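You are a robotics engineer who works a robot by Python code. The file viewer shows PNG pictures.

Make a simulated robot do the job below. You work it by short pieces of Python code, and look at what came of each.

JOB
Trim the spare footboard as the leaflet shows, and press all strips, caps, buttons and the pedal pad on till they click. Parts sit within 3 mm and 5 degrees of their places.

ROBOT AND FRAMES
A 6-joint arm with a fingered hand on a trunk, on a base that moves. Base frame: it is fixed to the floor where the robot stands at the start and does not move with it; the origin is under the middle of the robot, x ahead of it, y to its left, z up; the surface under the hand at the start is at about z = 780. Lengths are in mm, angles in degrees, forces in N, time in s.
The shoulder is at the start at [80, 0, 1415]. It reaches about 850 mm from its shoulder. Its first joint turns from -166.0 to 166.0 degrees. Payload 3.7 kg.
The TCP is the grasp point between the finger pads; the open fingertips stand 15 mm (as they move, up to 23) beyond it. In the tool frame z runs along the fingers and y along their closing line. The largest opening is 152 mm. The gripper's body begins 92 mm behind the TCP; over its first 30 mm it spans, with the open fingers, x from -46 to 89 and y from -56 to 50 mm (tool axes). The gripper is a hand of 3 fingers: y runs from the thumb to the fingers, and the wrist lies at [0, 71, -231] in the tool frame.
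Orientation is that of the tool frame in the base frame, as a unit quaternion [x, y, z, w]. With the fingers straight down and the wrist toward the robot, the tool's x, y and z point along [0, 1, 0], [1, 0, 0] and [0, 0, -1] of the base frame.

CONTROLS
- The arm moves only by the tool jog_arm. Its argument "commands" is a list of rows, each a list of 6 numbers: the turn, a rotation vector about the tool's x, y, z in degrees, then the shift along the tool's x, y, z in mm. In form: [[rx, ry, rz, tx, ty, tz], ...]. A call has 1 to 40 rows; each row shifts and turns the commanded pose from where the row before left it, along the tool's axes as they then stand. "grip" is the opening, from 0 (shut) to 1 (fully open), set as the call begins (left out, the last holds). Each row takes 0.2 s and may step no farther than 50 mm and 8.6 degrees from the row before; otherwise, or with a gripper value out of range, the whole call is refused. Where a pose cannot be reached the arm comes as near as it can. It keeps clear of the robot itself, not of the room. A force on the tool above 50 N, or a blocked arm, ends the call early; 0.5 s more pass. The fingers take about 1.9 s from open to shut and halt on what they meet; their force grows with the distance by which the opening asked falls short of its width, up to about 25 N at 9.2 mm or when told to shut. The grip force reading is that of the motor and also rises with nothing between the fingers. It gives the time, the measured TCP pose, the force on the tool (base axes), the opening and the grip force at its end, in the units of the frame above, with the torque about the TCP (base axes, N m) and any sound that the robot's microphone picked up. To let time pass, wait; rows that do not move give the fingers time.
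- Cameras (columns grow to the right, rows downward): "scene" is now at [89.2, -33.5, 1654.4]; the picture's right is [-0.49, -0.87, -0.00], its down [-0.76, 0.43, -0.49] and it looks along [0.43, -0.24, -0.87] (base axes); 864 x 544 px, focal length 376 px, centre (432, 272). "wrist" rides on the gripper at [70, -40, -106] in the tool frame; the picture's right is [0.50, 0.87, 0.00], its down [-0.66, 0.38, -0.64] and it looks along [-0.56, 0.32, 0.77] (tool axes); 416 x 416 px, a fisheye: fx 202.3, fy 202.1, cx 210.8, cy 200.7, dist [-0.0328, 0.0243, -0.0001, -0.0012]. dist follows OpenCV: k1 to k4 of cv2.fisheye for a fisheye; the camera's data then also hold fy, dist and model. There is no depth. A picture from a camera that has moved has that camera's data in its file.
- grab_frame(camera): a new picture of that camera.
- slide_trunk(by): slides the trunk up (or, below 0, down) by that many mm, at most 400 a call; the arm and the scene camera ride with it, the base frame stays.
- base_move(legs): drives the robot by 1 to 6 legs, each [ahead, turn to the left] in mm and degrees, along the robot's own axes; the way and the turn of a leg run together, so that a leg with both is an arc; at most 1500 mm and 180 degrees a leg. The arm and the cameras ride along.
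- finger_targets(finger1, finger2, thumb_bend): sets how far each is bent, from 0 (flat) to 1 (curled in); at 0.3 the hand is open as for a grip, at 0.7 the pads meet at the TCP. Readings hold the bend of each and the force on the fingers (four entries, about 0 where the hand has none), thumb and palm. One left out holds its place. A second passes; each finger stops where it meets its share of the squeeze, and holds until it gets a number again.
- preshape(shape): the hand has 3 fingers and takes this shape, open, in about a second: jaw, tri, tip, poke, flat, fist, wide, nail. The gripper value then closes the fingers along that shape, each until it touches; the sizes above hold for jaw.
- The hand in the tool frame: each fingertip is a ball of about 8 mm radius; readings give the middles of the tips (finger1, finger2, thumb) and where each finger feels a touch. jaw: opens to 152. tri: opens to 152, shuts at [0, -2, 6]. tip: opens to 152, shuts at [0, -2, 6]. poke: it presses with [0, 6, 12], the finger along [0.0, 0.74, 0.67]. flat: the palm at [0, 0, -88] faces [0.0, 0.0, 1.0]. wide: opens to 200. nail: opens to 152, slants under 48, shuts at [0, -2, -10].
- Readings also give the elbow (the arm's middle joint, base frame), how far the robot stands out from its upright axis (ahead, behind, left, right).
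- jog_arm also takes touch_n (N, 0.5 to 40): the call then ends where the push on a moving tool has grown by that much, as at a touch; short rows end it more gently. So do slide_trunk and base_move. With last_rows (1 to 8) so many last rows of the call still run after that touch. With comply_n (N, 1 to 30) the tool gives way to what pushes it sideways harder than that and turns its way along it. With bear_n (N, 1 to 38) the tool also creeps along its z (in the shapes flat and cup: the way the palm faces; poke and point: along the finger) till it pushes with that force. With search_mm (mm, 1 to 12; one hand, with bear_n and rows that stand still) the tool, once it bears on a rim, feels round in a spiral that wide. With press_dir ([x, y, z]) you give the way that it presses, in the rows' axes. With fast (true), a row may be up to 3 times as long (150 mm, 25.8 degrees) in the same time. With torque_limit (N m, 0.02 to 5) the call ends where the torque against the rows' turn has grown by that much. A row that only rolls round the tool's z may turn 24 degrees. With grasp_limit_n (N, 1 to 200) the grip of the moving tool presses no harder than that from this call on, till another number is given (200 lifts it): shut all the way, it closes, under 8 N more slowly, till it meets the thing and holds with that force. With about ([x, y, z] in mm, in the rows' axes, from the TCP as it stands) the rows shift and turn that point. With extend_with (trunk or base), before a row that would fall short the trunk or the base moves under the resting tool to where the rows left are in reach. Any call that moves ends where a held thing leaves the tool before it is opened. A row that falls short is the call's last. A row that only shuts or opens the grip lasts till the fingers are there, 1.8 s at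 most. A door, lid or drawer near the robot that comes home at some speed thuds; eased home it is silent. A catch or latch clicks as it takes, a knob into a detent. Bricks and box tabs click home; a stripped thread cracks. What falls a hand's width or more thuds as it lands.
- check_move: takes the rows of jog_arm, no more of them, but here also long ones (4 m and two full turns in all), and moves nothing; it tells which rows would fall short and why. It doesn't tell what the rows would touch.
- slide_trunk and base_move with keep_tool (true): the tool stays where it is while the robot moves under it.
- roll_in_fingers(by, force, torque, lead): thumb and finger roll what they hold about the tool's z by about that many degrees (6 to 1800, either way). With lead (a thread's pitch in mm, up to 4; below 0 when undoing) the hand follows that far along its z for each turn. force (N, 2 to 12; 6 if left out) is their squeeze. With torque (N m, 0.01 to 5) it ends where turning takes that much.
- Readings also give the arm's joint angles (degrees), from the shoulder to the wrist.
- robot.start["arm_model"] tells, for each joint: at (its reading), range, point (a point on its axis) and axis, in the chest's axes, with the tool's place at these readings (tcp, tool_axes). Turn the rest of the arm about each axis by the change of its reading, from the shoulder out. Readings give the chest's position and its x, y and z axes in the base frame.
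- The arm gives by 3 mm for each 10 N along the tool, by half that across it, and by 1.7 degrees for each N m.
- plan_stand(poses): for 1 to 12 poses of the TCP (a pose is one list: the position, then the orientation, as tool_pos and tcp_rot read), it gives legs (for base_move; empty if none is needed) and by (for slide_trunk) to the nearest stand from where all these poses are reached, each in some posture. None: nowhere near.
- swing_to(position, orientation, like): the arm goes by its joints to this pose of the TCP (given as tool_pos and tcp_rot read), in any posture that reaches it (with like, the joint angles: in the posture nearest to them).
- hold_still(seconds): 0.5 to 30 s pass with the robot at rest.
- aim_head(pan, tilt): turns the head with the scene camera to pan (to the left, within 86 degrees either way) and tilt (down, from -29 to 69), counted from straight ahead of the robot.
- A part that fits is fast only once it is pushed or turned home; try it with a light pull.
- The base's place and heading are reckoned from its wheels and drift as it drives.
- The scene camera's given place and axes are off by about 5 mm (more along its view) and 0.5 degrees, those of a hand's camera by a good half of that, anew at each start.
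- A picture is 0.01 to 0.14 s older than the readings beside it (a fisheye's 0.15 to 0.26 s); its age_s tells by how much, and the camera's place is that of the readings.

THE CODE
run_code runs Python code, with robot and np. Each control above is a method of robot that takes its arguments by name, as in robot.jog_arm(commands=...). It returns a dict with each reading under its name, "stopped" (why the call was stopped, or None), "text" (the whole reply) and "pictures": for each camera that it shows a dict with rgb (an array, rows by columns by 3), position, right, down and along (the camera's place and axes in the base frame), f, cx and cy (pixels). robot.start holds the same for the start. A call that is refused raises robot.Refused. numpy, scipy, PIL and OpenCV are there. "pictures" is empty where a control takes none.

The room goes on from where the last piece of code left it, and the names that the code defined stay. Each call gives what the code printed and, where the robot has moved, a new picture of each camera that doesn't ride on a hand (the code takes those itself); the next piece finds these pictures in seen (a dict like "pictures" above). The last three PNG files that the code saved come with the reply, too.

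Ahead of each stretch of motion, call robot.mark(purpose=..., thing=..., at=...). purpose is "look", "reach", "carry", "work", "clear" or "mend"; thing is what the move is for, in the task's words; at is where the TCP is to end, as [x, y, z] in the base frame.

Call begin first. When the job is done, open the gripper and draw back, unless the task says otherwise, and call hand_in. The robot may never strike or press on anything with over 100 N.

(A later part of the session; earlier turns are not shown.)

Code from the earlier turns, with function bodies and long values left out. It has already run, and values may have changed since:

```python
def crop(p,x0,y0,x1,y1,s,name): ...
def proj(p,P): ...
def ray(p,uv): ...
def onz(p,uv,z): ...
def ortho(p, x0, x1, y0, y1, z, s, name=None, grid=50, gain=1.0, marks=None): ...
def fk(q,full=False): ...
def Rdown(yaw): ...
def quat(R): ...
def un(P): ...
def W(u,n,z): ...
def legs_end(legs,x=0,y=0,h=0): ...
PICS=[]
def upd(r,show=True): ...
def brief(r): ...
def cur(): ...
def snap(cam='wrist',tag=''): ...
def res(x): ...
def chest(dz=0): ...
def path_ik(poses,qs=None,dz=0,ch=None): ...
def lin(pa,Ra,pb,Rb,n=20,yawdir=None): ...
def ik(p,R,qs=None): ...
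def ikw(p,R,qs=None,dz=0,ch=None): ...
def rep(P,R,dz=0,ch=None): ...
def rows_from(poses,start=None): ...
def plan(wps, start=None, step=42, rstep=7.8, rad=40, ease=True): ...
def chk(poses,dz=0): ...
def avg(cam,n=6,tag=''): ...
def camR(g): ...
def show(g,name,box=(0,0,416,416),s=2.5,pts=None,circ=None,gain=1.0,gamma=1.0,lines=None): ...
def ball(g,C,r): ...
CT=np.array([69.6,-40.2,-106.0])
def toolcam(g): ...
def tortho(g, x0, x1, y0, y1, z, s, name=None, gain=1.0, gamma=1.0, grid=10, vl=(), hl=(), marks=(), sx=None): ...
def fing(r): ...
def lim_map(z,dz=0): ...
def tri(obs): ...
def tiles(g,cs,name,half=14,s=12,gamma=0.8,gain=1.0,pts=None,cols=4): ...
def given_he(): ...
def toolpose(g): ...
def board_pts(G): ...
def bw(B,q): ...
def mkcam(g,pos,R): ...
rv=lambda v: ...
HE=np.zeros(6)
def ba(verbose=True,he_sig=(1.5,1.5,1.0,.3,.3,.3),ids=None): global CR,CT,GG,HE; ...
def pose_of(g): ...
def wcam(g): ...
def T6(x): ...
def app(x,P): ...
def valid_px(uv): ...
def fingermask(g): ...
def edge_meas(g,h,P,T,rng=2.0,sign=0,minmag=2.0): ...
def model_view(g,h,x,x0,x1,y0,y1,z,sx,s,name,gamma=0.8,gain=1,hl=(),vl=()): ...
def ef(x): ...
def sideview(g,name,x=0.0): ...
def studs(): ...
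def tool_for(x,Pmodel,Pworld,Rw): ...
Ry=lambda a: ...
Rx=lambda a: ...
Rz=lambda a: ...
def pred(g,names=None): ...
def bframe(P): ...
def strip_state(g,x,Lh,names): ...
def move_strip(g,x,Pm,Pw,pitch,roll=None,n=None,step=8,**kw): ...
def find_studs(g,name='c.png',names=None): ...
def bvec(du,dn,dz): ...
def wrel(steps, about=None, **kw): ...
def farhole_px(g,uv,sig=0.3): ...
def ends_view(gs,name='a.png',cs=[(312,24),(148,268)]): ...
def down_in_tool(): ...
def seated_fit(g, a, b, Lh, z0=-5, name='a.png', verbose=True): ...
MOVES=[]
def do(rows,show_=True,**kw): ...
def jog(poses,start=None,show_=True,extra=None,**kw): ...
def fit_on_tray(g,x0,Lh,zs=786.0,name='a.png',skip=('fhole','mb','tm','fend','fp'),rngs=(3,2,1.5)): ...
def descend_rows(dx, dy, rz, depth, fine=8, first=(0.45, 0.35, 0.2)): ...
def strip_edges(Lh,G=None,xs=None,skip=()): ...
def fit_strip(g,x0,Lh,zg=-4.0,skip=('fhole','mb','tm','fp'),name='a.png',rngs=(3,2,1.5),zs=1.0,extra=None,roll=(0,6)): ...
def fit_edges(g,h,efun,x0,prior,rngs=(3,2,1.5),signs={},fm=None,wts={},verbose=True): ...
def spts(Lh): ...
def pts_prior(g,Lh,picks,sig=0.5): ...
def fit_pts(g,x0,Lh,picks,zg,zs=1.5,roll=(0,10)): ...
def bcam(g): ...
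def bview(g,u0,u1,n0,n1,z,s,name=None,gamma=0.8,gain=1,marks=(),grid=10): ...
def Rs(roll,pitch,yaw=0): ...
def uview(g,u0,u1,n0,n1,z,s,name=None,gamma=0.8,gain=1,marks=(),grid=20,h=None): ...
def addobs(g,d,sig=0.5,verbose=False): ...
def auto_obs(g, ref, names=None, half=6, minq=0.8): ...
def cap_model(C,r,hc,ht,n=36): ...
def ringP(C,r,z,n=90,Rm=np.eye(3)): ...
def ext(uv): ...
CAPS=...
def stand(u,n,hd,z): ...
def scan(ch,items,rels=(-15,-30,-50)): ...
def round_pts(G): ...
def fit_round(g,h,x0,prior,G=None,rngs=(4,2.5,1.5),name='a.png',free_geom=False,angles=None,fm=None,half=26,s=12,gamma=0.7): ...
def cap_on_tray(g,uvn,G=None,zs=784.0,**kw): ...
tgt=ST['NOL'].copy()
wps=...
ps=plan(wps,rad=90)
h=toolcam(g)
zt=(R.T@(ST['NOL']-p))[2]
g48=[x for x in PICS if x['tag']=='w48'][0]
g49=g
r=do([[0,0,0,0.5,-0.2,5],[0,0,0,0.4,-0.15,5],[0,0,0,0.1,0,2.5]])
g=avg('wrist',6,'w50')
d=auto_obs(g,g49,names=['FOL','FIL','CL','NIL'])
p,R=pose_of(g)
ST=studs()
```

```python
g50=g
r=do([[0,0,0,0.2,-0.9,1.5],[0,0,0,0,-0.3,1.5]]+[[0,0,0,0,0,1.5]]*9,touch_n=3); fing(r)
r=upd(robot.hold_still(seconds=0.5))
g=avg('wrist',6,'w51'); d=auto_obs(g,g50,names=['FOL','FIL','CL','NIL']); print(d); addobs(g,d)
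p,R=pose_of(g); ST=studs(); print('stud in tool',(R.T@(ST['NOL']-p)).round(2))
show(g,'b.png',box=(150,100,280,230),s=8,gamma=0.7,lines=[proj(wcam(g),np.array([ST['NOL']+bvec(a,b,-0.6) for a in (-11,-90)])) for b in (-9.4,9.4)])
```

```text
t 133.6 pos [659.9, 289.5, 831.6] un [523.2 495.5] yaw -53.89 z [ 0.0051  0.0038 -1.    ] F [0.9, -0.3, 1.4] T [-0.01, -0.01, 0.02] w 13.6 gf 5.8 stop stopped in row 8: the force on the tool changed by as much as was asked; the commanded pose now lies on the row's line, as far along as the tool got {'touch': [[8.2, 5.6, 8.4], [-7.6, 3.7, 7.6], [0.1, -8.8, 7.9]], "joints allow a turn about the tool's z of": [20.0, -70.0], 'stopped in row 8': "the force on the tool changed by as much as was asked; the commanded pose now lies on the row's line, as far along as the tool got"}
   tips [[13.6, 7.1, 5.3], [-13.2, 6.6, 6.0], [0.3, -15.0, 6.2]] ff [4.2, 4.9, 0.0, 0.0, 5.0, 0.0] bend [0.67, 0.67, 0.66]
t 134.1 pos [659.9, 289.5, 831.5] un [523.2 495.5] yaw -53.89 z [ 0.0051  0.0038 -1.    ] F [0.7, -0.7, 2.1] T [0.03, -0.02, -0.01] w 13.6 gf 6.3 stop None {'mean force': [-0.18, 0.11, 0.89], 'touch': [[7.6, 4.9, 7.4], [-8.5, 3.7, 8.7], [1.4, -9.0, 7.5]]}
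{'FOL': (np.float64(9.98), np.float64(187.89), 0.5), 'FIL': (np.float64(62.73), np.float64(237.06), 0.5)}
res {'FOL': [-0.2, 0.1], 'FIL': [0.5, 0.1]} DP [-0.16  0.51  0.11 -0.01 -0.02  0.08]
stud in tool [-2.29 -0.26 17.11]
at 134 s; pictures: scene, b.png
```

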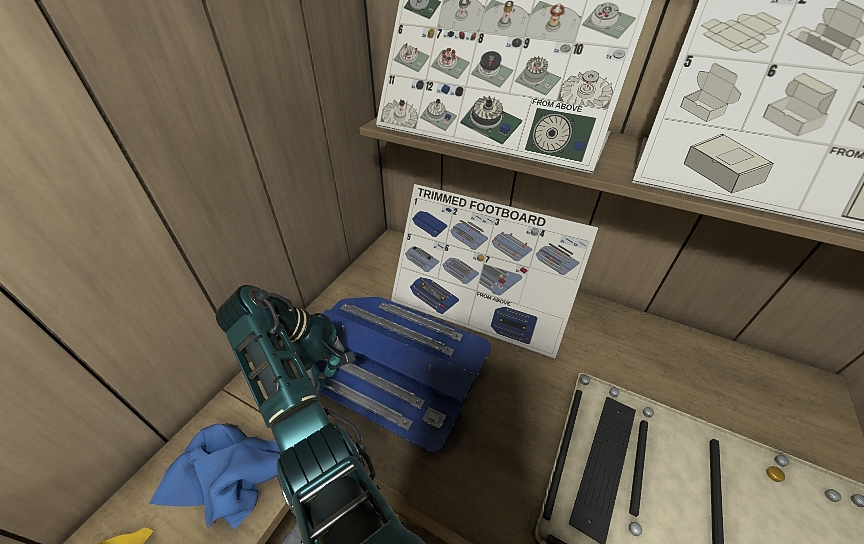

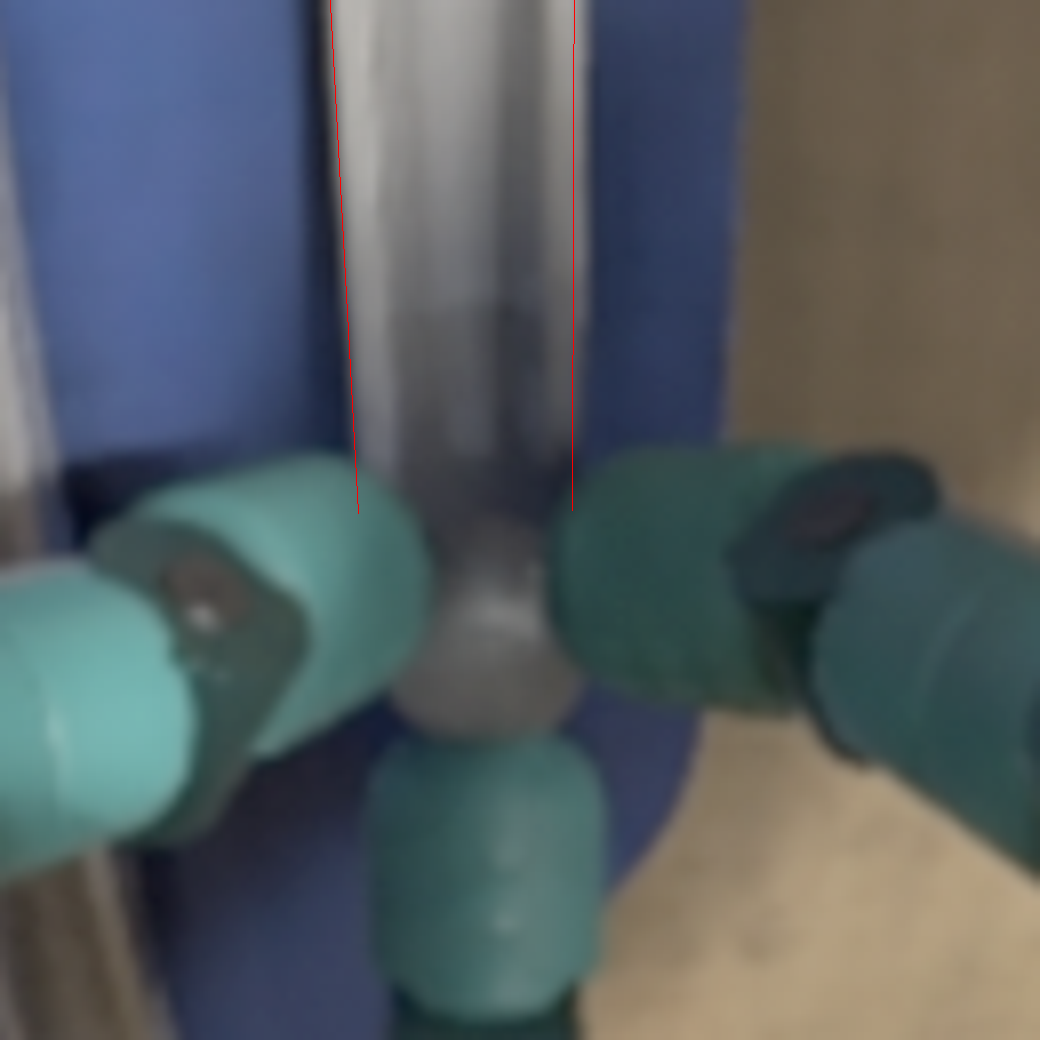

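```python
g51=g
r=do([[0,0,0,-0.7,-0.2,0],[0,0,0,-0.6,-0.15,0],[0,0,0,-0.5,-0.1,0]]+[[0]*6]*4,bear_n=3); fing(r)
g=avg('wrist',6,'w52'); d=auto_obs(g,g51,names=['FOL','FIL','CL','NIL']); print(d); addobs(g,d)
p,R=pose_of(g); ST=studs(); print('stud in tool',(R.T@(ST['NOL']-p)).round(2))
show(g,'b.png',box=(150,100,280,230),s=8,gamma=0.7,lines=[proj(wcam(g),np.array([ST['NOL']+bvec(a,b,-0.6) for a in (-11,-90)])) for b in (-9.4,9.4)])
```

```text
t 136.0 pos [661.3, 292.0, 826.6] un [526.1 495.8] yaw -53.89 z [ 0.0032  0.0031 -1.    ] F [0.0, -0.5, 0.6] T [-0.01, 0.02, 0.0] w 13.7 gf 5.5 stop None {'mean force': [0.19, 0.05, 0.35], 'touch': [[6.5, 3.9, 8.0], [-8.7, 4.5, 7.9], [-0.1, -9.2, 8.2]], "joints allow a turn about the tool's z of": [20.0, -70.0]}
   tips [[11.2, 7.2, 6.3], [-13.2, 6.6, 6.0], [0.4, -15.1, 6.2]] ff [4.2, 4.8, 0.0, 0.0, 4.7, 0.0] bend [0.67, 0.67, 0.66]
{'FOL': (np.float64(7.45), np.float64(188.29), 0.5), 'FIL': (np.float64(61.38), np.float64(238.38), 0.5)}
res {'FOL': [-0.2, 0.1], 'FIL': [0.2, -0.0]} DP [ 0.02  0.17  0.19 -0.02 -0.03  0.03]
stud in tool [ 0.25 -0.73 13.33]
at 136 s; pictures: scene, b.png
```

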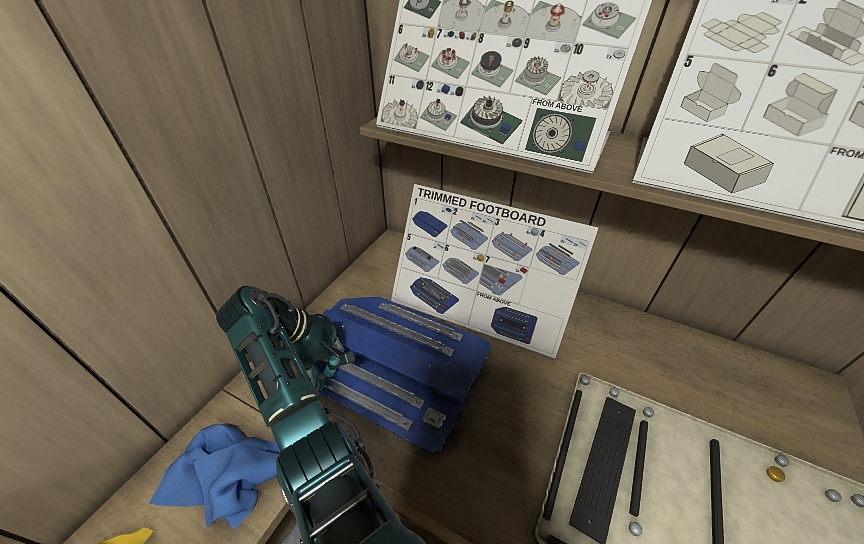

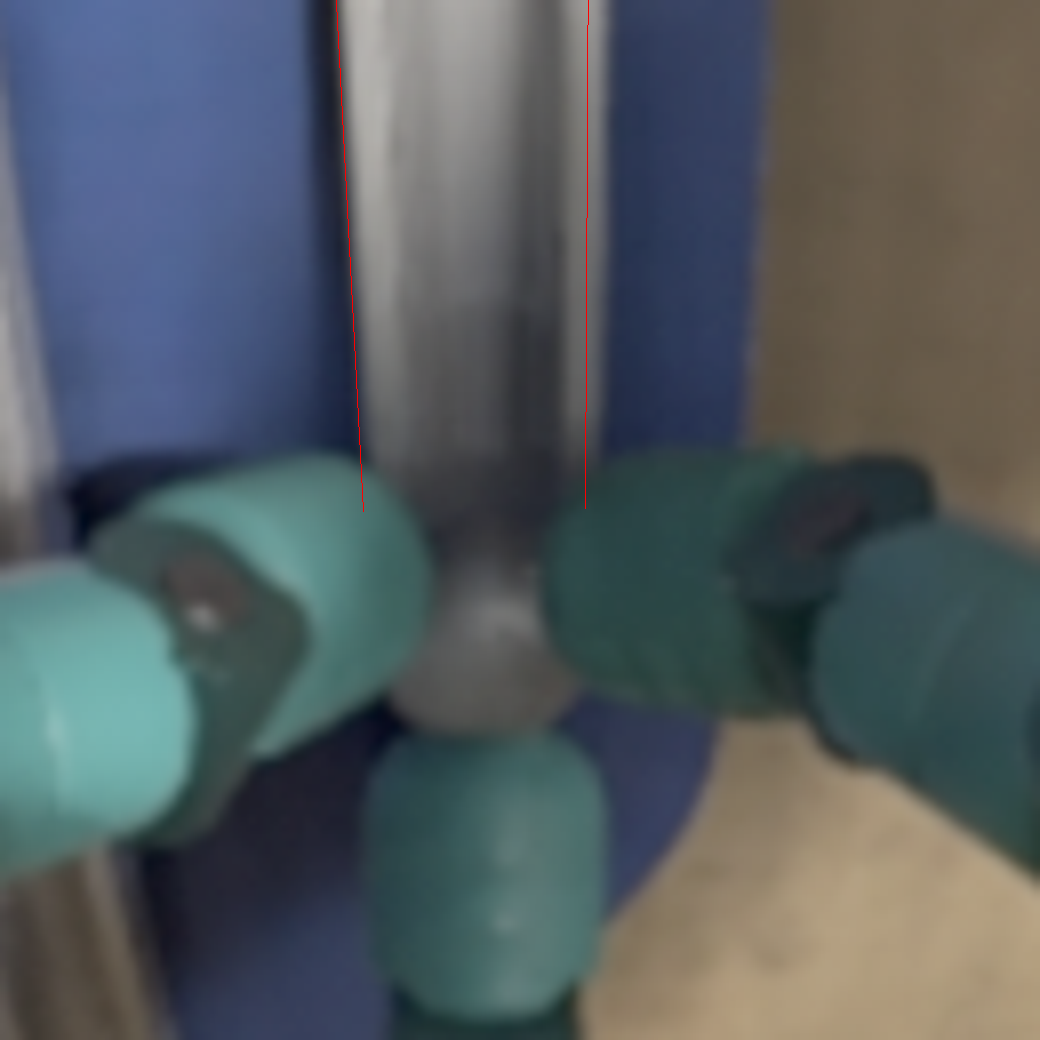

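```python
g52=g
robot.mark(purpose='work',thing='cap',at=[661,292,823])
r=do([[0]*6]*6,bear_n=10); fing(r); print(r['text'])
g=avg('wrist',6,'w53'); d=auto_obs(g,g52,names=['FOL','FIL','CL','NIL']); print(d); addobs(g,d)
p,R=pose_of(g); ST=studs(); print('stud in tool',(R.T@(ST['NOL']-p)).round(2))
show(g,'b.png',box=(150,100,280,230),s=8,gamma=0.7,lines=[proj(wcam(g),np.array([ST['NOL']+bvec(a,b,-0.6) for a in (-11,-90)])) for b in (-9.4,9.4)])
```

```text
t 137.7 pos [662.5, 291.7, 823.9] un [526.2 497.1] yaw -53.89 z [ 0.0083  0.0069 -0.9999] F [1.0, 0.1, 8.9] T [0.01, 0.01, 0.0] w 13.9 gf 5.9 stop None {'mean force': [0.29, 0.14, 8.18], 'touch': [[9.8, 4.7, 7.6], [-7.9, 4.1, 7.2], [0.3, -10.6, 8.3]], "joints allow a turn about the tool's z of": [20.0, -70.0]}
   tips [[13.0, 7.2, 5.7], [-12.7, 7.9, 6.0], [0.4, -15.1, 6.2]] ff [8.1, 6.6, 0.0, 0.0, 8.0, 0.0] bend [0.67, 0.67, 0.66]
time: 137.7
tool_pos: [662.5, 291.7, 823.9]
tcp_rot: [-0.31, 0.951, 0.002, 0.005]
wrist_force: [1.0, 0.1, 8.9]
mean force: [0.29, 0.14, 8.18]
torque: [0.01, 0.01, 0.0]
gripper_width: 13.9
grip_force: 5.9
shape: tip
bend: [0.67, 0.67, 0.66]
finger forces: [8.1, 6.6, 0.0, 0.0, 8.0, 0.0]
fingertips: [[13.0, 7.2, 5.7], [-12.7, 7.9, 6.0], [0.4, -15.1, 6.2]]
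touch: [[9.8, 4.7, 7.6], [-7.9, 4.1, 7.2], [0.3, -10.6, 8.3]]
joint angles: [-63.7, 44.6, 0.0, 62.9, -41.8, -105.6, -97.9]
elbow: [422.8, 177.7, 1007.7]
joints allow a turn about the tool's z of: [20.0, -70.0]
trunk travel left (down, up): [-588.0, 252.0]
robot x, y, heading: [148.6, 39.7, -23.6]
stands out: [432.0, 268.0, 529.0, 304.0]
chest position: [145.5, 37.5, 1226.8]
chest axes: [[0.9185, -0.3955, 0.0007], [0.3955, 0.9185, 0.0007], [-0.001, -0.0004, 1.0]]
head pan, tilt: [27.9, 42.0]
{'FOL': (np.float64(6.41), np.float64(189.3), 0.5), 'FIL': (np.float64(60.77), np.float64(239.28), 0.5)}
res {'FOL': [-0.3, 0.0], 'FIL': [0.2, 0.2]} DP [ 0.03  0.19  0.38 -0.02 -0.05  0.03]
stud in tool [ 0.88 -0.48 10.07]
at 138 s; pictures: scene, b.png
```

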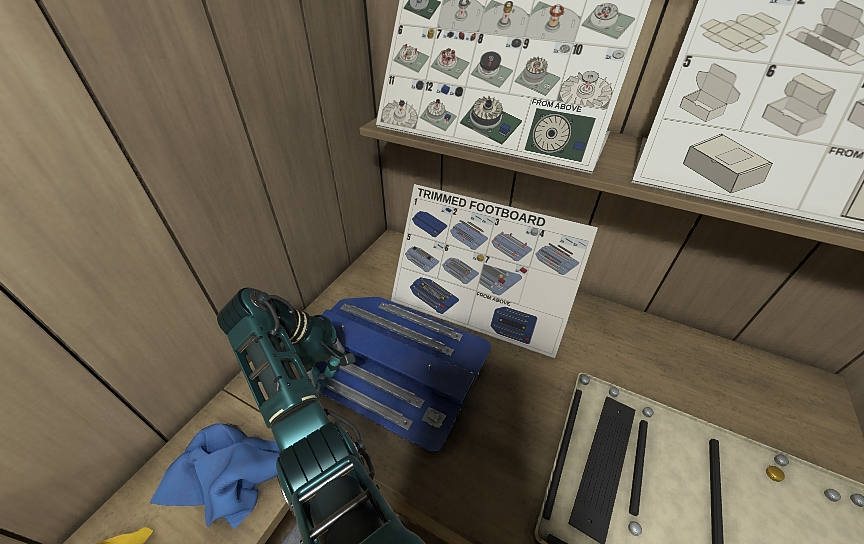

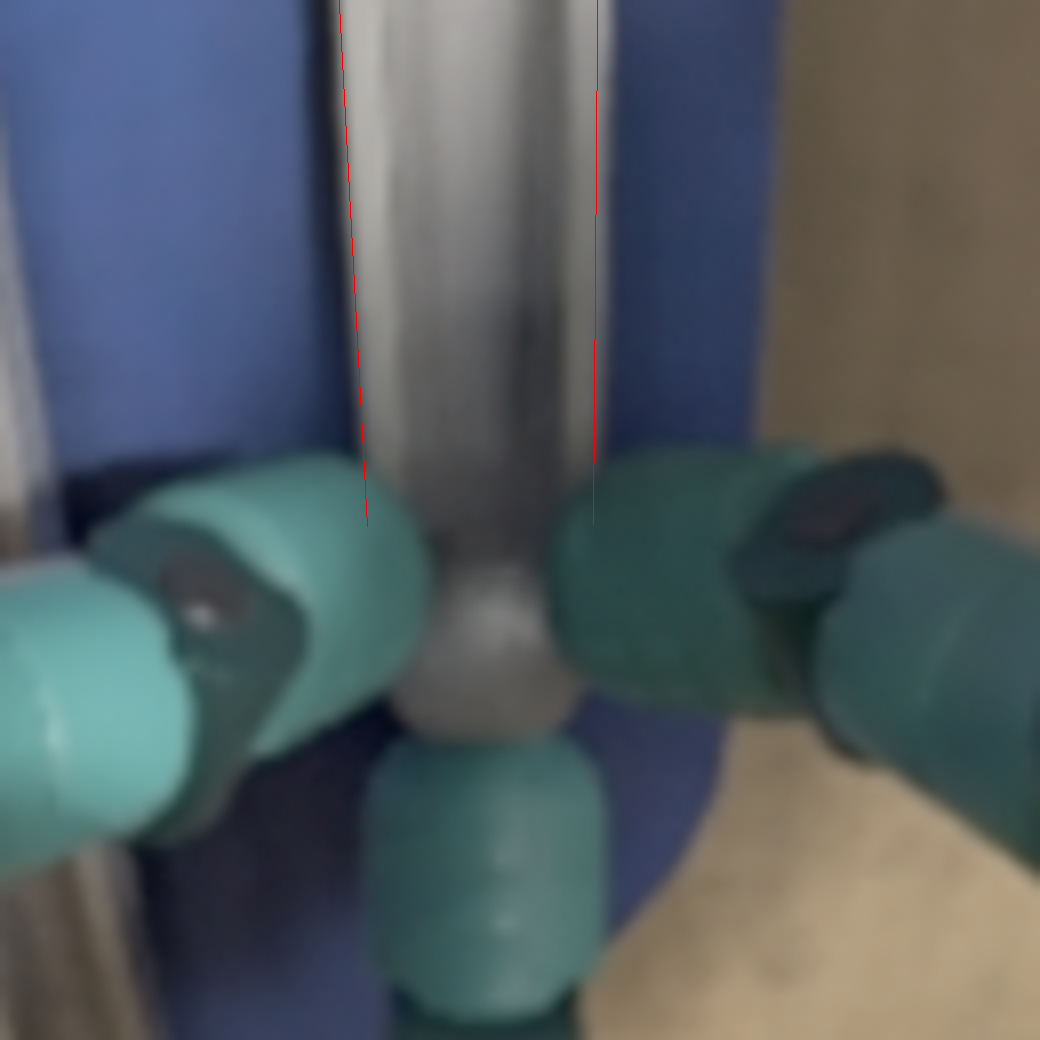

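```python
g53=g
r=do([[0]*6]*8,bear_n=24,grasp_limit_n=14,grip=0); fing(r)
g=avg('wrist',6,'w54'); d=auto_obs(g,g53,names=['FOL','FIL','CL','NIL']); print(d); addobs(g,d)
p,R=pose_of(g); ST=studs(); print('stud in tool',(R.T@(ST['NOL']-p)).round(2))
show(g,'b.png',box=(150,100,280,230),s=8,gamma=0.7,lines=[proj(wcam(g),np.array([ST['NOL']+bvec(a,b,-0.6) for a in (-11,-90)])) for b in (-9.4,9.4)])
```

```text
t 139.5 pos [663.0, 292.0, 820.7] un [526.7 497.4] yaw -53.89 z [ 0.0152  0.005  -0.9999] F [-0.8, 0.5, 22.4] T [-0.04, 0.12, 0.02] w 16.6 gf 14.4 stop None {'mean force': [-0.8, 1.1, 20.15], 'touch': [[9.2, 3.0, 7.2], [-7.1, 3.9, 5.4], [1.2, -11.1, 6.4]], "joints allow a turn about the tool's z of": [50.0, -80.0], 'heard': 'snap'}
   tips [[12.1, 7.4, 4.0], [-10.4, 7.1, 5.0], [0.7, -15.5, 4.8]] ff [25.5, 15.2, 0.0, 0.1, 22.4, 0.0] bend [0.68, 0.68, 0.66]
{'FOL': (np.float64(5.24), np.float64(189.96), 0.5), 'FIL': (np.float64(60.02), np.float64(239.91), 0.5)}
res {'FOL': [-0.1, -0.2], 'FIL': [0.3, 0.2]} DP [-0.2   0.29 -0.02  0.01  0.    0.03]
stud in tool [ 1.93 -0.71  7.1 ]
at 140 s; pictures: scene, b.png
```

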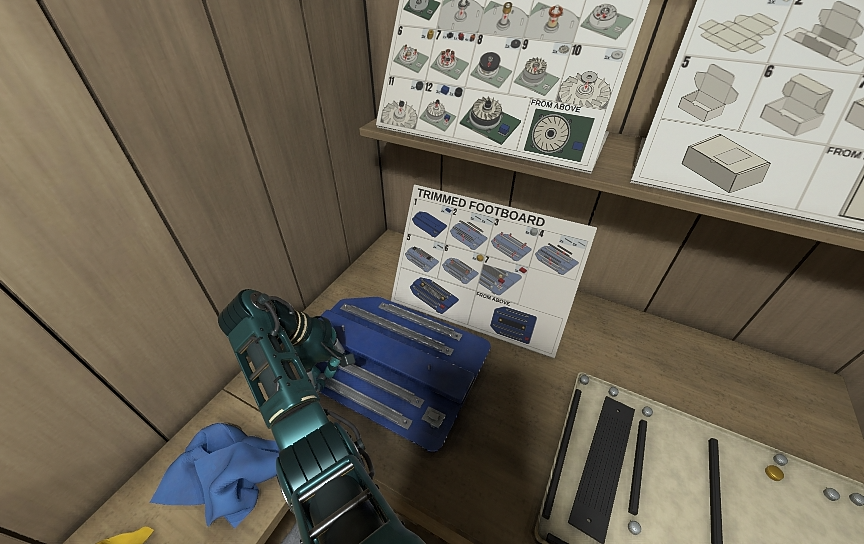

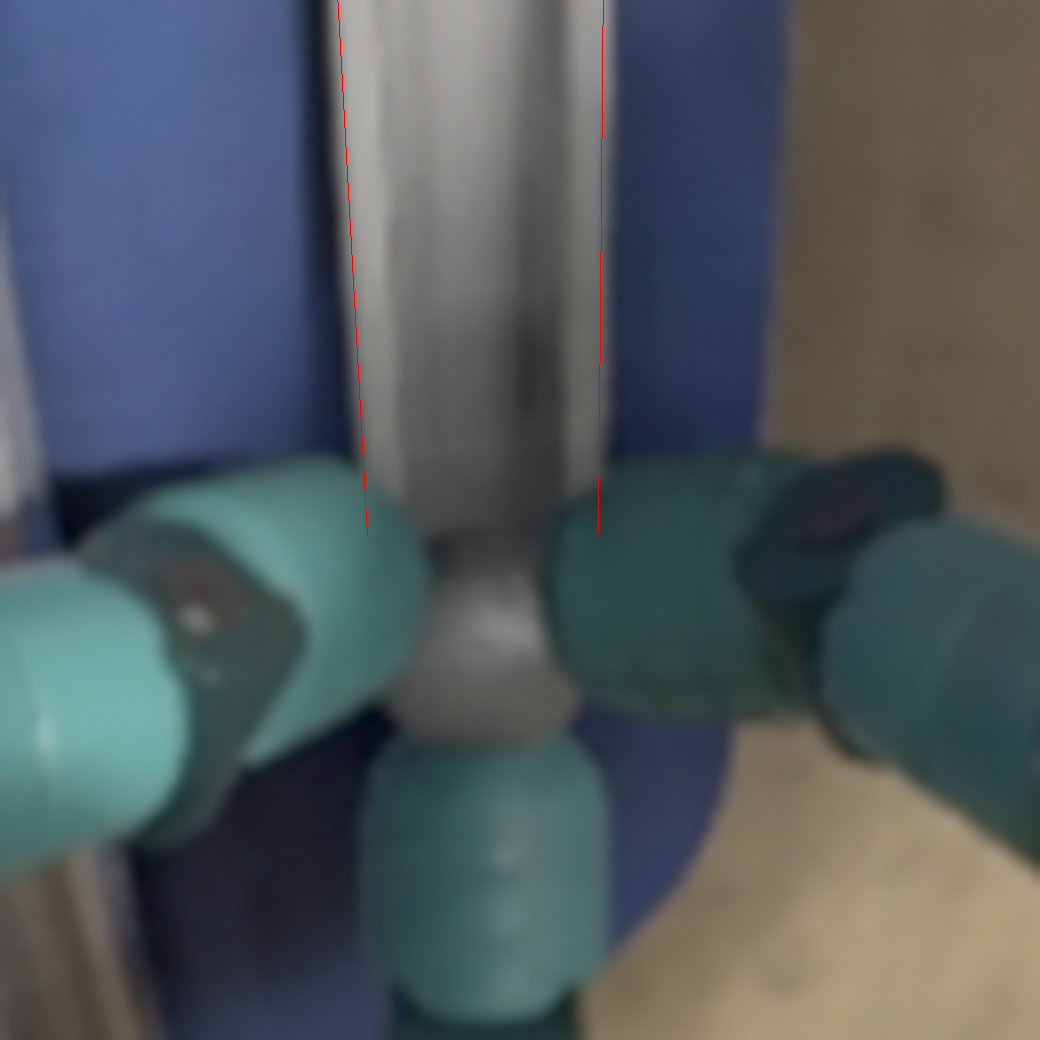

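```python
r=do([[0,0,0,0,0,-3]]*4+[[0]*6]*2,grasp_limit_n=7,grip=0); fing(r)
```

```text
t 141.0 pos [663.2, 292.9, 823.1] un [527.6 497.2] yaw -53.89 z [ 0.0083  0.0069 -0.9999] F [1.2, 0.8, 5.0] T [-0.03, 0.04, 0.01] w 15.4 gf 7.3 stop None {'mean force': [2.24, 1.08, 5.23], 'touch': [[8.9, 3.9, 6.2], [-7.0, 4.3, 6.8], [1.2, -11.3, 8.0]], "joints allow a turn about the tool's z of": [20.0, -70.0]}
   tips [[12.7, 6.6, 5.1], [-11.8, 6.7, 5.1], [0.0, -15.1, 6.1]] ff [7.8, 6.8, 0.0, 0.1, 9.1, 0.1] bend [0.67, 0.67, 0.66]
at 141 s; pictures: scene
```

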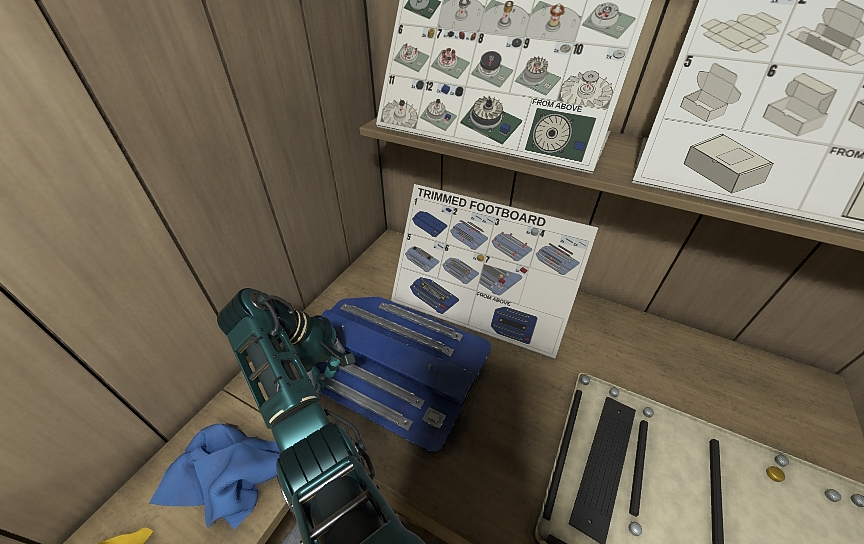

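```python
r=do([[0,0,0,0,0,-3]]*2+[[0,0,0,0,0,-1]]+[[0]*6]*2); fing(r)
g=avg('wrist',6,'w55'); show(g,'b.png',box=(150,100,280,230),s=8,gamma=0.7)
```

```text
t 142.2 pos [662.2, 291.6, 828.5] un [526.  496.8] yaw -53.78 z [ 0.0032  0.0031 -1.    ] F [0.0, -0.2, 4.1] T [-0.01, 0.02, 0.01] w 13.9 gf 5.1 stop None {'mean force': [0.94, 1.0, 3.19], 'touch': [[5.8, 3.8, 12.5], [-6.9, 2.8, 11.8], [0.1, -5.7, 10.0]], "joints allow a turn about the tool's z of": [20.0, -70.0]}
   tips [[9.1, 5.1, 3.3], [-10.4, 5.4, 4.3], [-0.1, -9.9, 3.6]] ff [3.5, 3.9, 0.0, 0.0, 1.1, 0.0] bend [0.7, 0.69, 0.67]
at 142 s; pictures: scene, b.png
```

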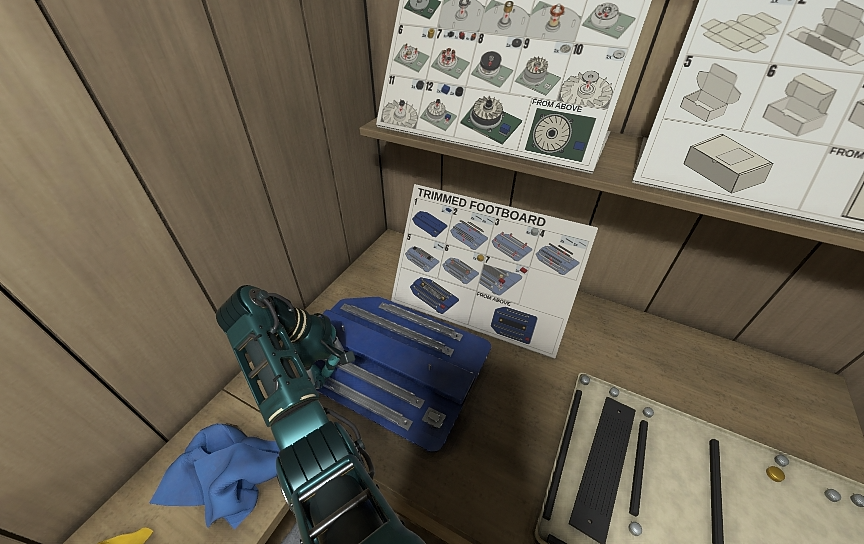

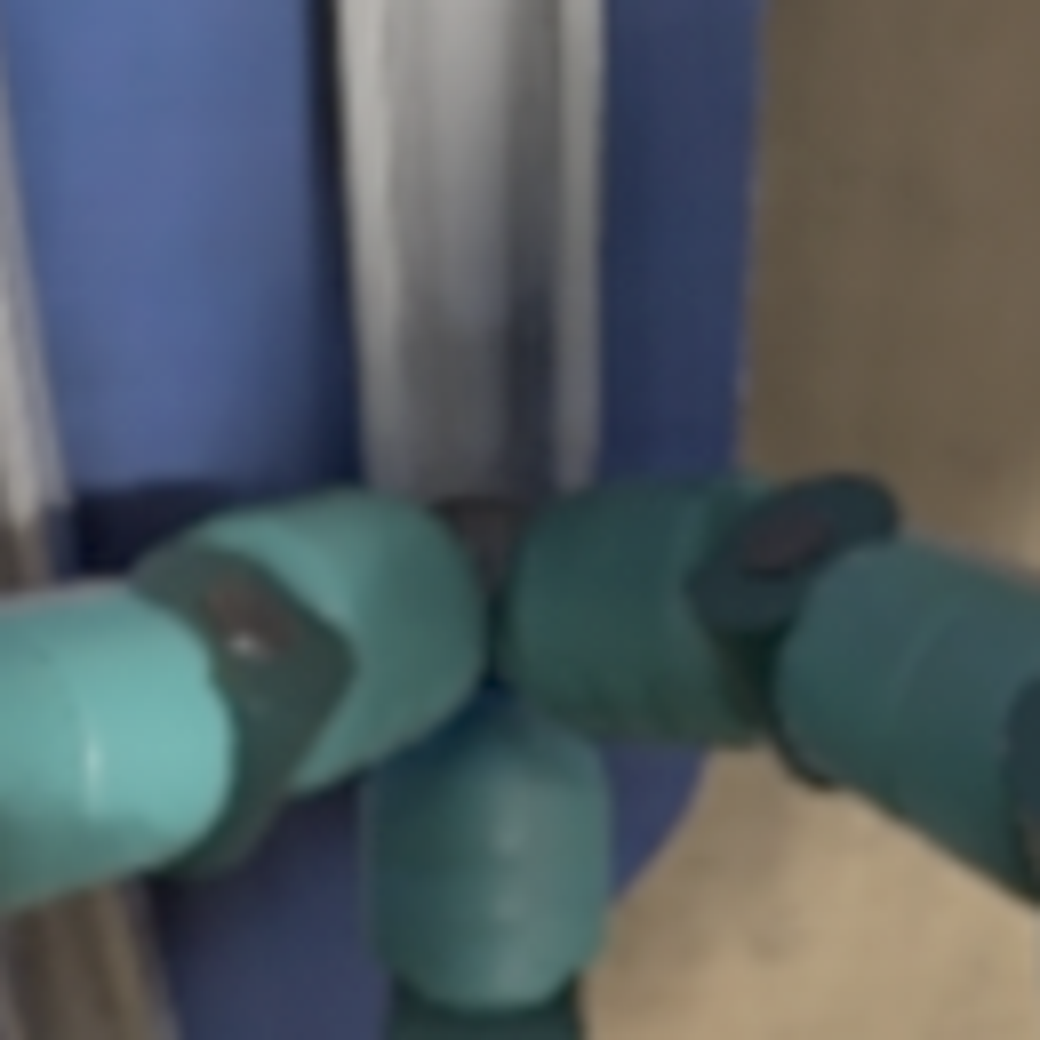

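```python
for m in MOVES[-14:-8]:
    print(np.round(m['rows'],1).tolist() if len(m['rows'])<12 else len(m['rows']),m['kw'],m['before']['tool_pos'],m['after']['tool_pos'],m['after']['stopped'])
gs=avg('scene',6,'s6')
uview(gs,-200,80,430,790,790,3,'a.png',marks=list(CAPS.values()))
```

```text
[[0.0, 0.0, 0.0, 1.0, 0.6, 0.0], [0.0, 0.0, 0.0, 0.4, 0.2, 0.7], [0.0, 0.0, 0.0, -0.0, -0.0, 1.5], [0.0, 0.0, 0.0, -0.0, -0.0, 1.5], [0.0, 0.0, 0.0, -0.0, -0.0, 1.5], [0.0, 0.0, 0.0, -0.0, -0.0, 1.5], [0.0, 0.0, 0.0, -0.0, -0.0, 1.5], [0.0, 0.0, 0.0, -0.0, -0.0, 1.5], [0.0, 0.0, 0.0, -0.0, -0.0, 1.5], [0.0, 0.0, 0.0, -0.0, -0.0, 1.5]] {'touch_n': 4} [614.5, 204.3, 831.1] [614.9, 202.1, 823.3] stopped in row 10: the force on the tool changed by as much as was asked; the commanded pose now lies on the row's line, as far along as the tool got
[[0.0, 0.0, 0.0, 0.0, 0.0, 0.0]] {'grip': 0.26} [614.9, 202.1, 823.3] [614.4, 202.6, 823.9] None
14 {'grip': 0.19} [613.3, 202.6, 872.2] [424.5, -264.2, 826.9] None
[[0.0, 0.0, 0.0, 1.3, -1.2, 4.4], [0.0, 0.0, 0.0, 1.0, -0.9, 4.4], [0.0, 0.0, 0.0, 0.6, -0.5, 4.4], [0.0, 0.0, 0.0, 0.0, -0.0, 4.4], [0.0, 0.0, 0.0, 0.0, -0.0, 4.4], [0.0, 0.0, 0.0, 0.0, 0.0, 2.0], [0.0, 0.0, 0.0, 0.0, 0.0, 2.0], [0.0, 0.0, 0.0, 0.0, 0.0, 2.0], [0.0, 0.0, 0.0, 0.0, 0.0, 2.0], [0.0, 0.0, 0.0, 0.0, 0.0, 2.0], [0.0, 0.0, 0.0, 0.0, 0.0, 2.0]] {'touch_n': 2.5} [424.5, -264.2, 826.9] [419.4, -268.4, 801.2] stopped in row 10: the force on the tool changed by as much as was asked; the commanded pose now lies on the row's line, as far along as the tool got
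[[0.0, 0.0, 0.0, 0.0, 0.0, 0.0], [0.0, 0.0, 0.0, 0.0, 0.0, 0.0], [0.0, 0.0, 0.0, 0.0, 0.0, 0.0], [0.0, 0.0, 0.0, 0.0, 0.0, 0.0]] {'grip': 0, 'grasp_limit_n': 6, 'bear_n': 1.5} [419.4, -268.4, 801.2] [419.3, -268.4, 801.1] None
[[0.0, 0.0, 0.0, 0.0, 0.0, -4.0], [0.0, 0.0, 0.0, 0.0, 0.0, -8.0], [0.0, 0.0, 0.0, 0.0, 0.0, -10.0], [0.0, 0.0, 0.0, 0.0, 0.0, -10.0]] {} [419.3, -268.4, 801.1] [420.6, -268.2, 832.4] None
at 142 s; pictures: a.png
```

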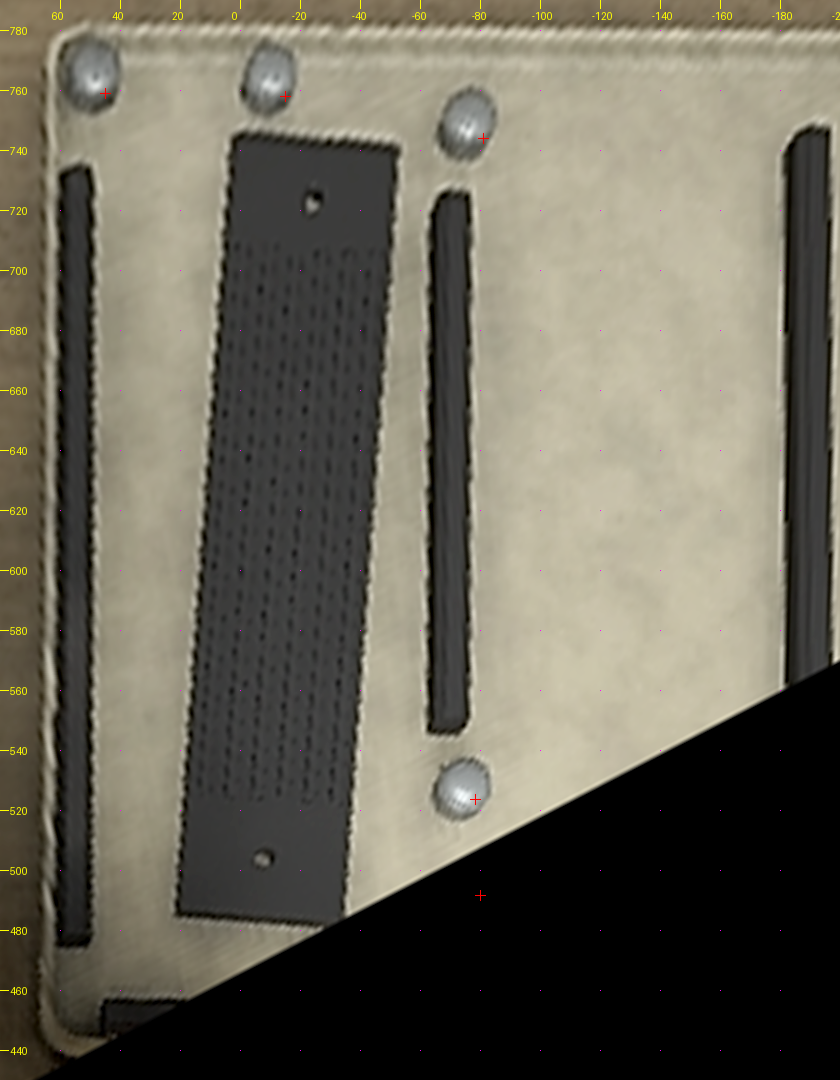

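```python
p,R=cur()
robot.mark(purpose='clear',thing='cap',at=[float(v) for v in (p+[0,0,30]).round(0)])
pre=W(*CAPS['c1'],826)
wps=[(p+[0,0,30],Rdown(-54)),(W(445,552,872),Rdown(-56)),(W(220,620,875),Rdown(-64)),(W(20,580,856),Rdown(-76)),(pre+[0,0,16],Rdown(-82)),(pre,Rdown(-82))]
ps=plan(wps,rad=90); o=chk(ps); print([un(p).round().tolist()+[round(p[2])] for p,R in ps])
```

```text
max err 0.0 J6min -113 J7 -154..-101 J4min 66 elbow zmin 899 (n 289)
[[525.0, 498.0, 849], [498.0, 516.0, 863], [464.0, 537.0, 868], [426.0, 555.0, 871], [387.0, 569.0, 873], [347.0, 581.0, 873], [308.0, 593.0, 874], [268.0, 603.0, 874], [226.0, 609.0, 873], [185.0, 609.0, 871], [144.0, 605.0, 868], [103.0, 597.0, 864], [63.0, 587.0, 860], [24.0, 575.0, 856], [-14.0, 560.0, 851], [-50.0, 540.0, 846], [-75.0, 526.0, 838], [-78.0, 523.0, 826]]
at 142 s; pictures: none, as the robot has not moved
```

```python
r=do([[0,0,0,0,0,-8],[0,0,0,0,0,-16]],grip=0.19)
robot.mark(purpose='reach',thing='cap',at=[float(v) for v in W(*CAPS['c1'],801).round(0)])
wps=[(W(445,552,874),Rdown(-56)),(W(220,620,875),Rdown(-64)),(W(20,580,856),Rdown(-76)),(pre+[0,0,16],Rdown(-82)),(pre,Rdown(-82))]
ps=plan(wps,rad=90); o=chk(ps)
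r=jog(ps); fing(r)
g=avg('wrist',6,'w56'); show(g,'b.png',gamma=0.8); xc=cap_on_tray(g,CAPS['c1'])
```

```text
t 143.1 pos [661.0, 290.4, 851.4] un [524.5 496.2] yaw -53.78 z [ 0.0032  0.0031 -1.    ] F [-0.1, 0.0, 0.6] T [-0.03, 0.0, 0.01] w 26.6 gf 0.0 stop None {"joints allow a turn about the tool's z of": [10.0, -70.0]}
max err 0.0 J6min -114 J7 -154..-105 J4min 71 elbow zmin 899 (n 290)
t 147.1 pos [451.7, -275.4, 827.6] un [-78.2 523.2] yaw -82.32 z [-2.e-03 -1.e-04 -1.e+00] F [-0.5, -0.5, 0.8] T [0.01, 0.0, -0.02] w 27.4 gf 0.0 stop None {"joints allow a turn about the tool's z of": [30.0, -20.0]}
   tips [[19.0, 11.1, 5.7], [-19.1, 10.1, 6.3], [-0.1, -22.5, 6.1]] ff [0.0, 0.0, 0.0, 0.0, 0.0, 0.0] bend [0.63, 0.63, 0.63]
round fit [ 3.100e+00 -1.970e+00  4.382e+01 -4.000e-02 -1.700e-01 -0.000e+00] n 42 median 0.22 mad 0.24
  world [-81.5 521.5]
at 147 s; pictures: scene, b.png, a.png
```

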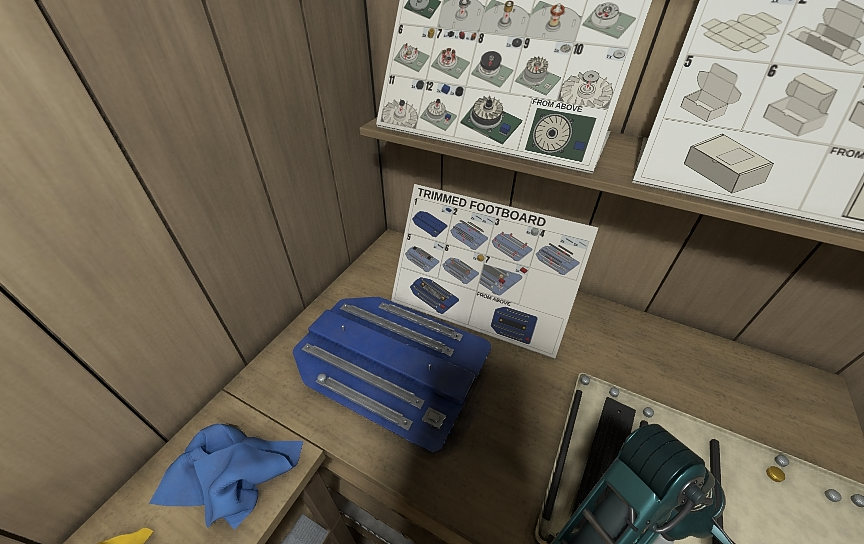

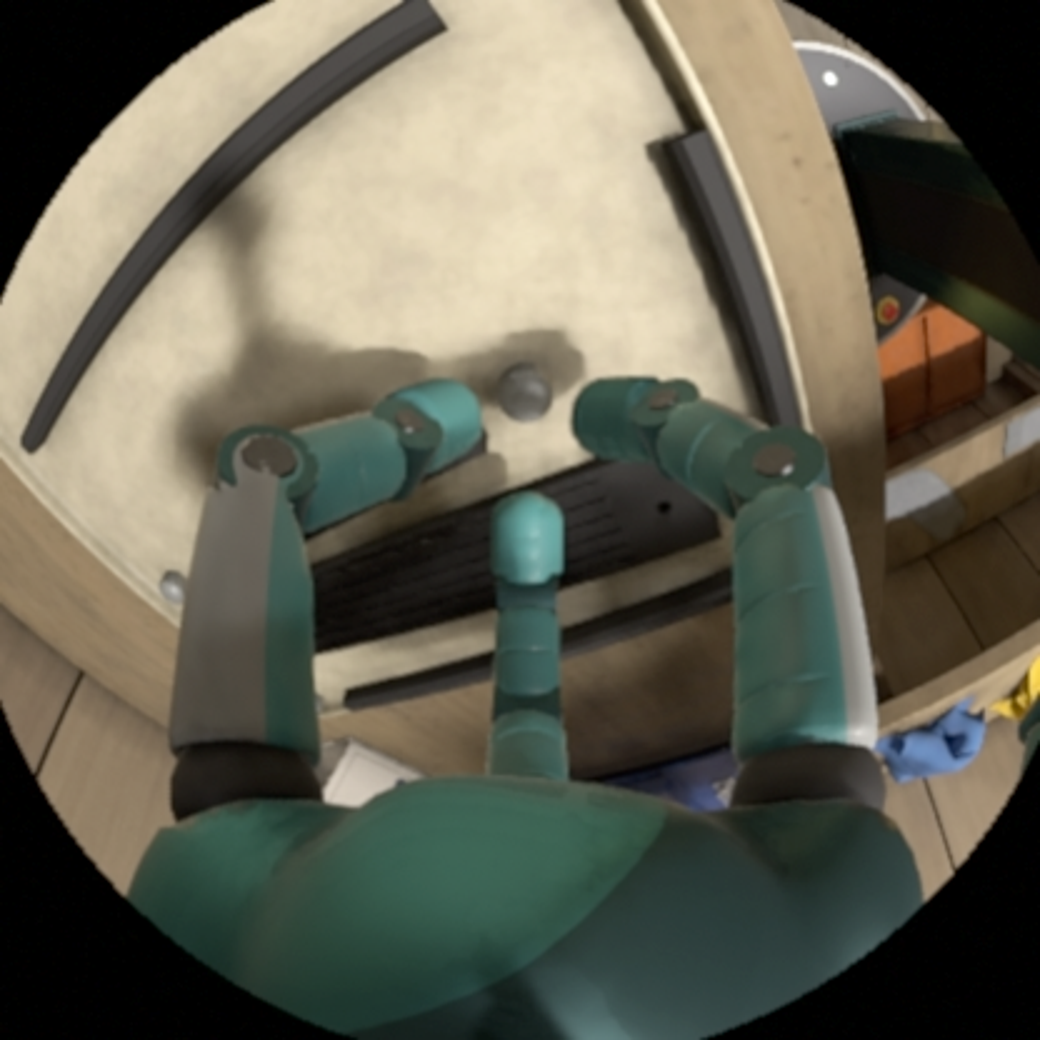

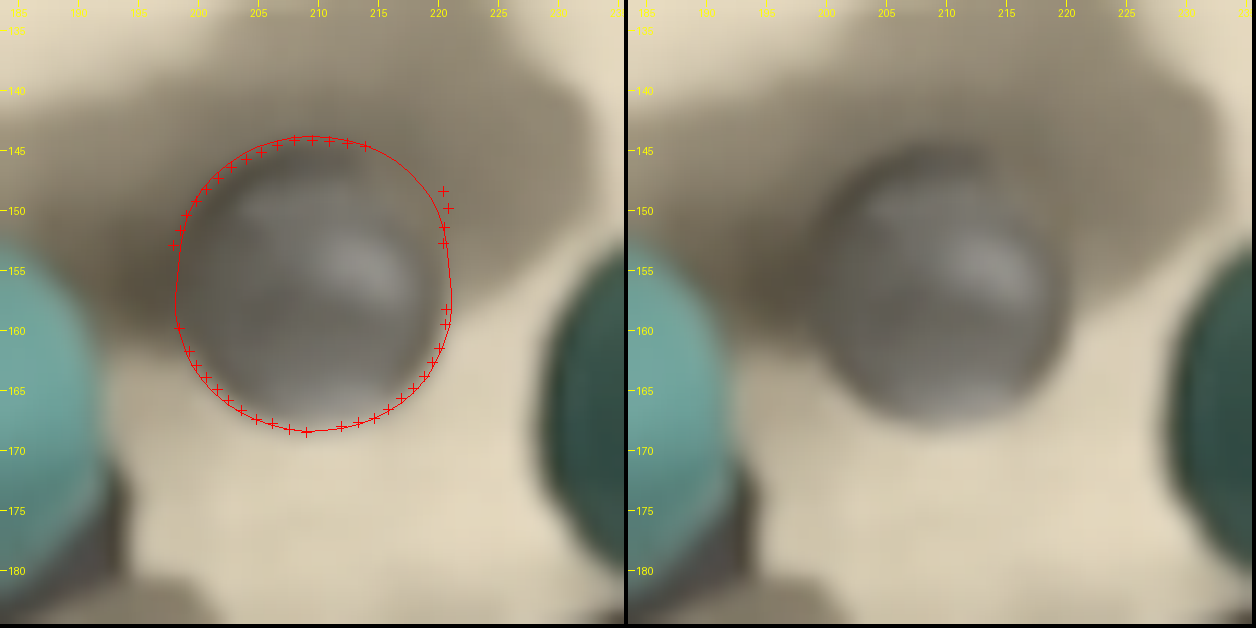

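```python
def pick_cap(dx,dy,depth,lim=6):
    r=do(descend_rows(dx,dy,0,depth,fine=8)+[[0,0,0,0,0,2]]*2,touch_n=2.5); 
    return r
r=pick_cap(1.0,-1.1,29.5)
g=avg('wrist',4,'w57'); xc=cap_on_tray(g,(-81.5,521.5),name=None)
ok=r['stopped'] and r['tool_pos'][2]<803
if ok:
    r=do([[0]*6]*4,grip=0,grasp_limit_n=6,bear_n=1.5); fing(r)
    g=avg('wrist',4,'w58')
show(g,'b.png',box=(150,100,280,230),s=6,gamma=0.7)
```

```text
t 149.7 pos [451.7, -276.2, 799.2] un [-78.9 523.5] yaw -82.32 z [-0.0039 -0.0023 -1.    ] F [-0.7, 0.0, 0.7] T [0.0, 0.0, 0.01] w 28.1 gf 0.0 stop stopped in row 10: the force on the tool changed by as much as was asked; the commanded pose now lies on the row's line, as far along as the tool got {"joints allow a turn about the tool's z of": [40.0, -20.0], 'stopped in row 10': "the force on the tool changed by as much as was asked; the commanded pose now lies on the row's line, as far along as the tool got"}
round fit [ 0.43 -1.03 15.5  -0.14 -0.22  0.  ] n 43 median 0.01 mad 0.29
  world [-80.  523.7]
t 152.1 pos [450.6, -275.6, 800.5] un [-78.8 522.3] yaw -82.32 z [-0.0039 -0.0023 -1.    ] F [0.1, 0.1, 1.0] T [0.01, 0.01, 0.0] w 13.7 gf 6.3 stop None {'mean force': [0.38, 0.13, 1.85], 'touch': [[8.7, 4.5, 6.7], [-8.7, 4.3, 7.2], [0.0, -8.7, 8.1]], "joints allow a turn about the tool's z of": [40.0, -20.0]}
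   tips [[13.1, 6.6, 6.5], [-13.7, 8.4, 5.7], [0.1, -14.0, 6.0]] ff [5.2, 5.2, 0.0, 0.0, 5.2, 0.1] bend [0.67, 0.66, 0.67]
at 152 s; pictures: scene, b.png
```

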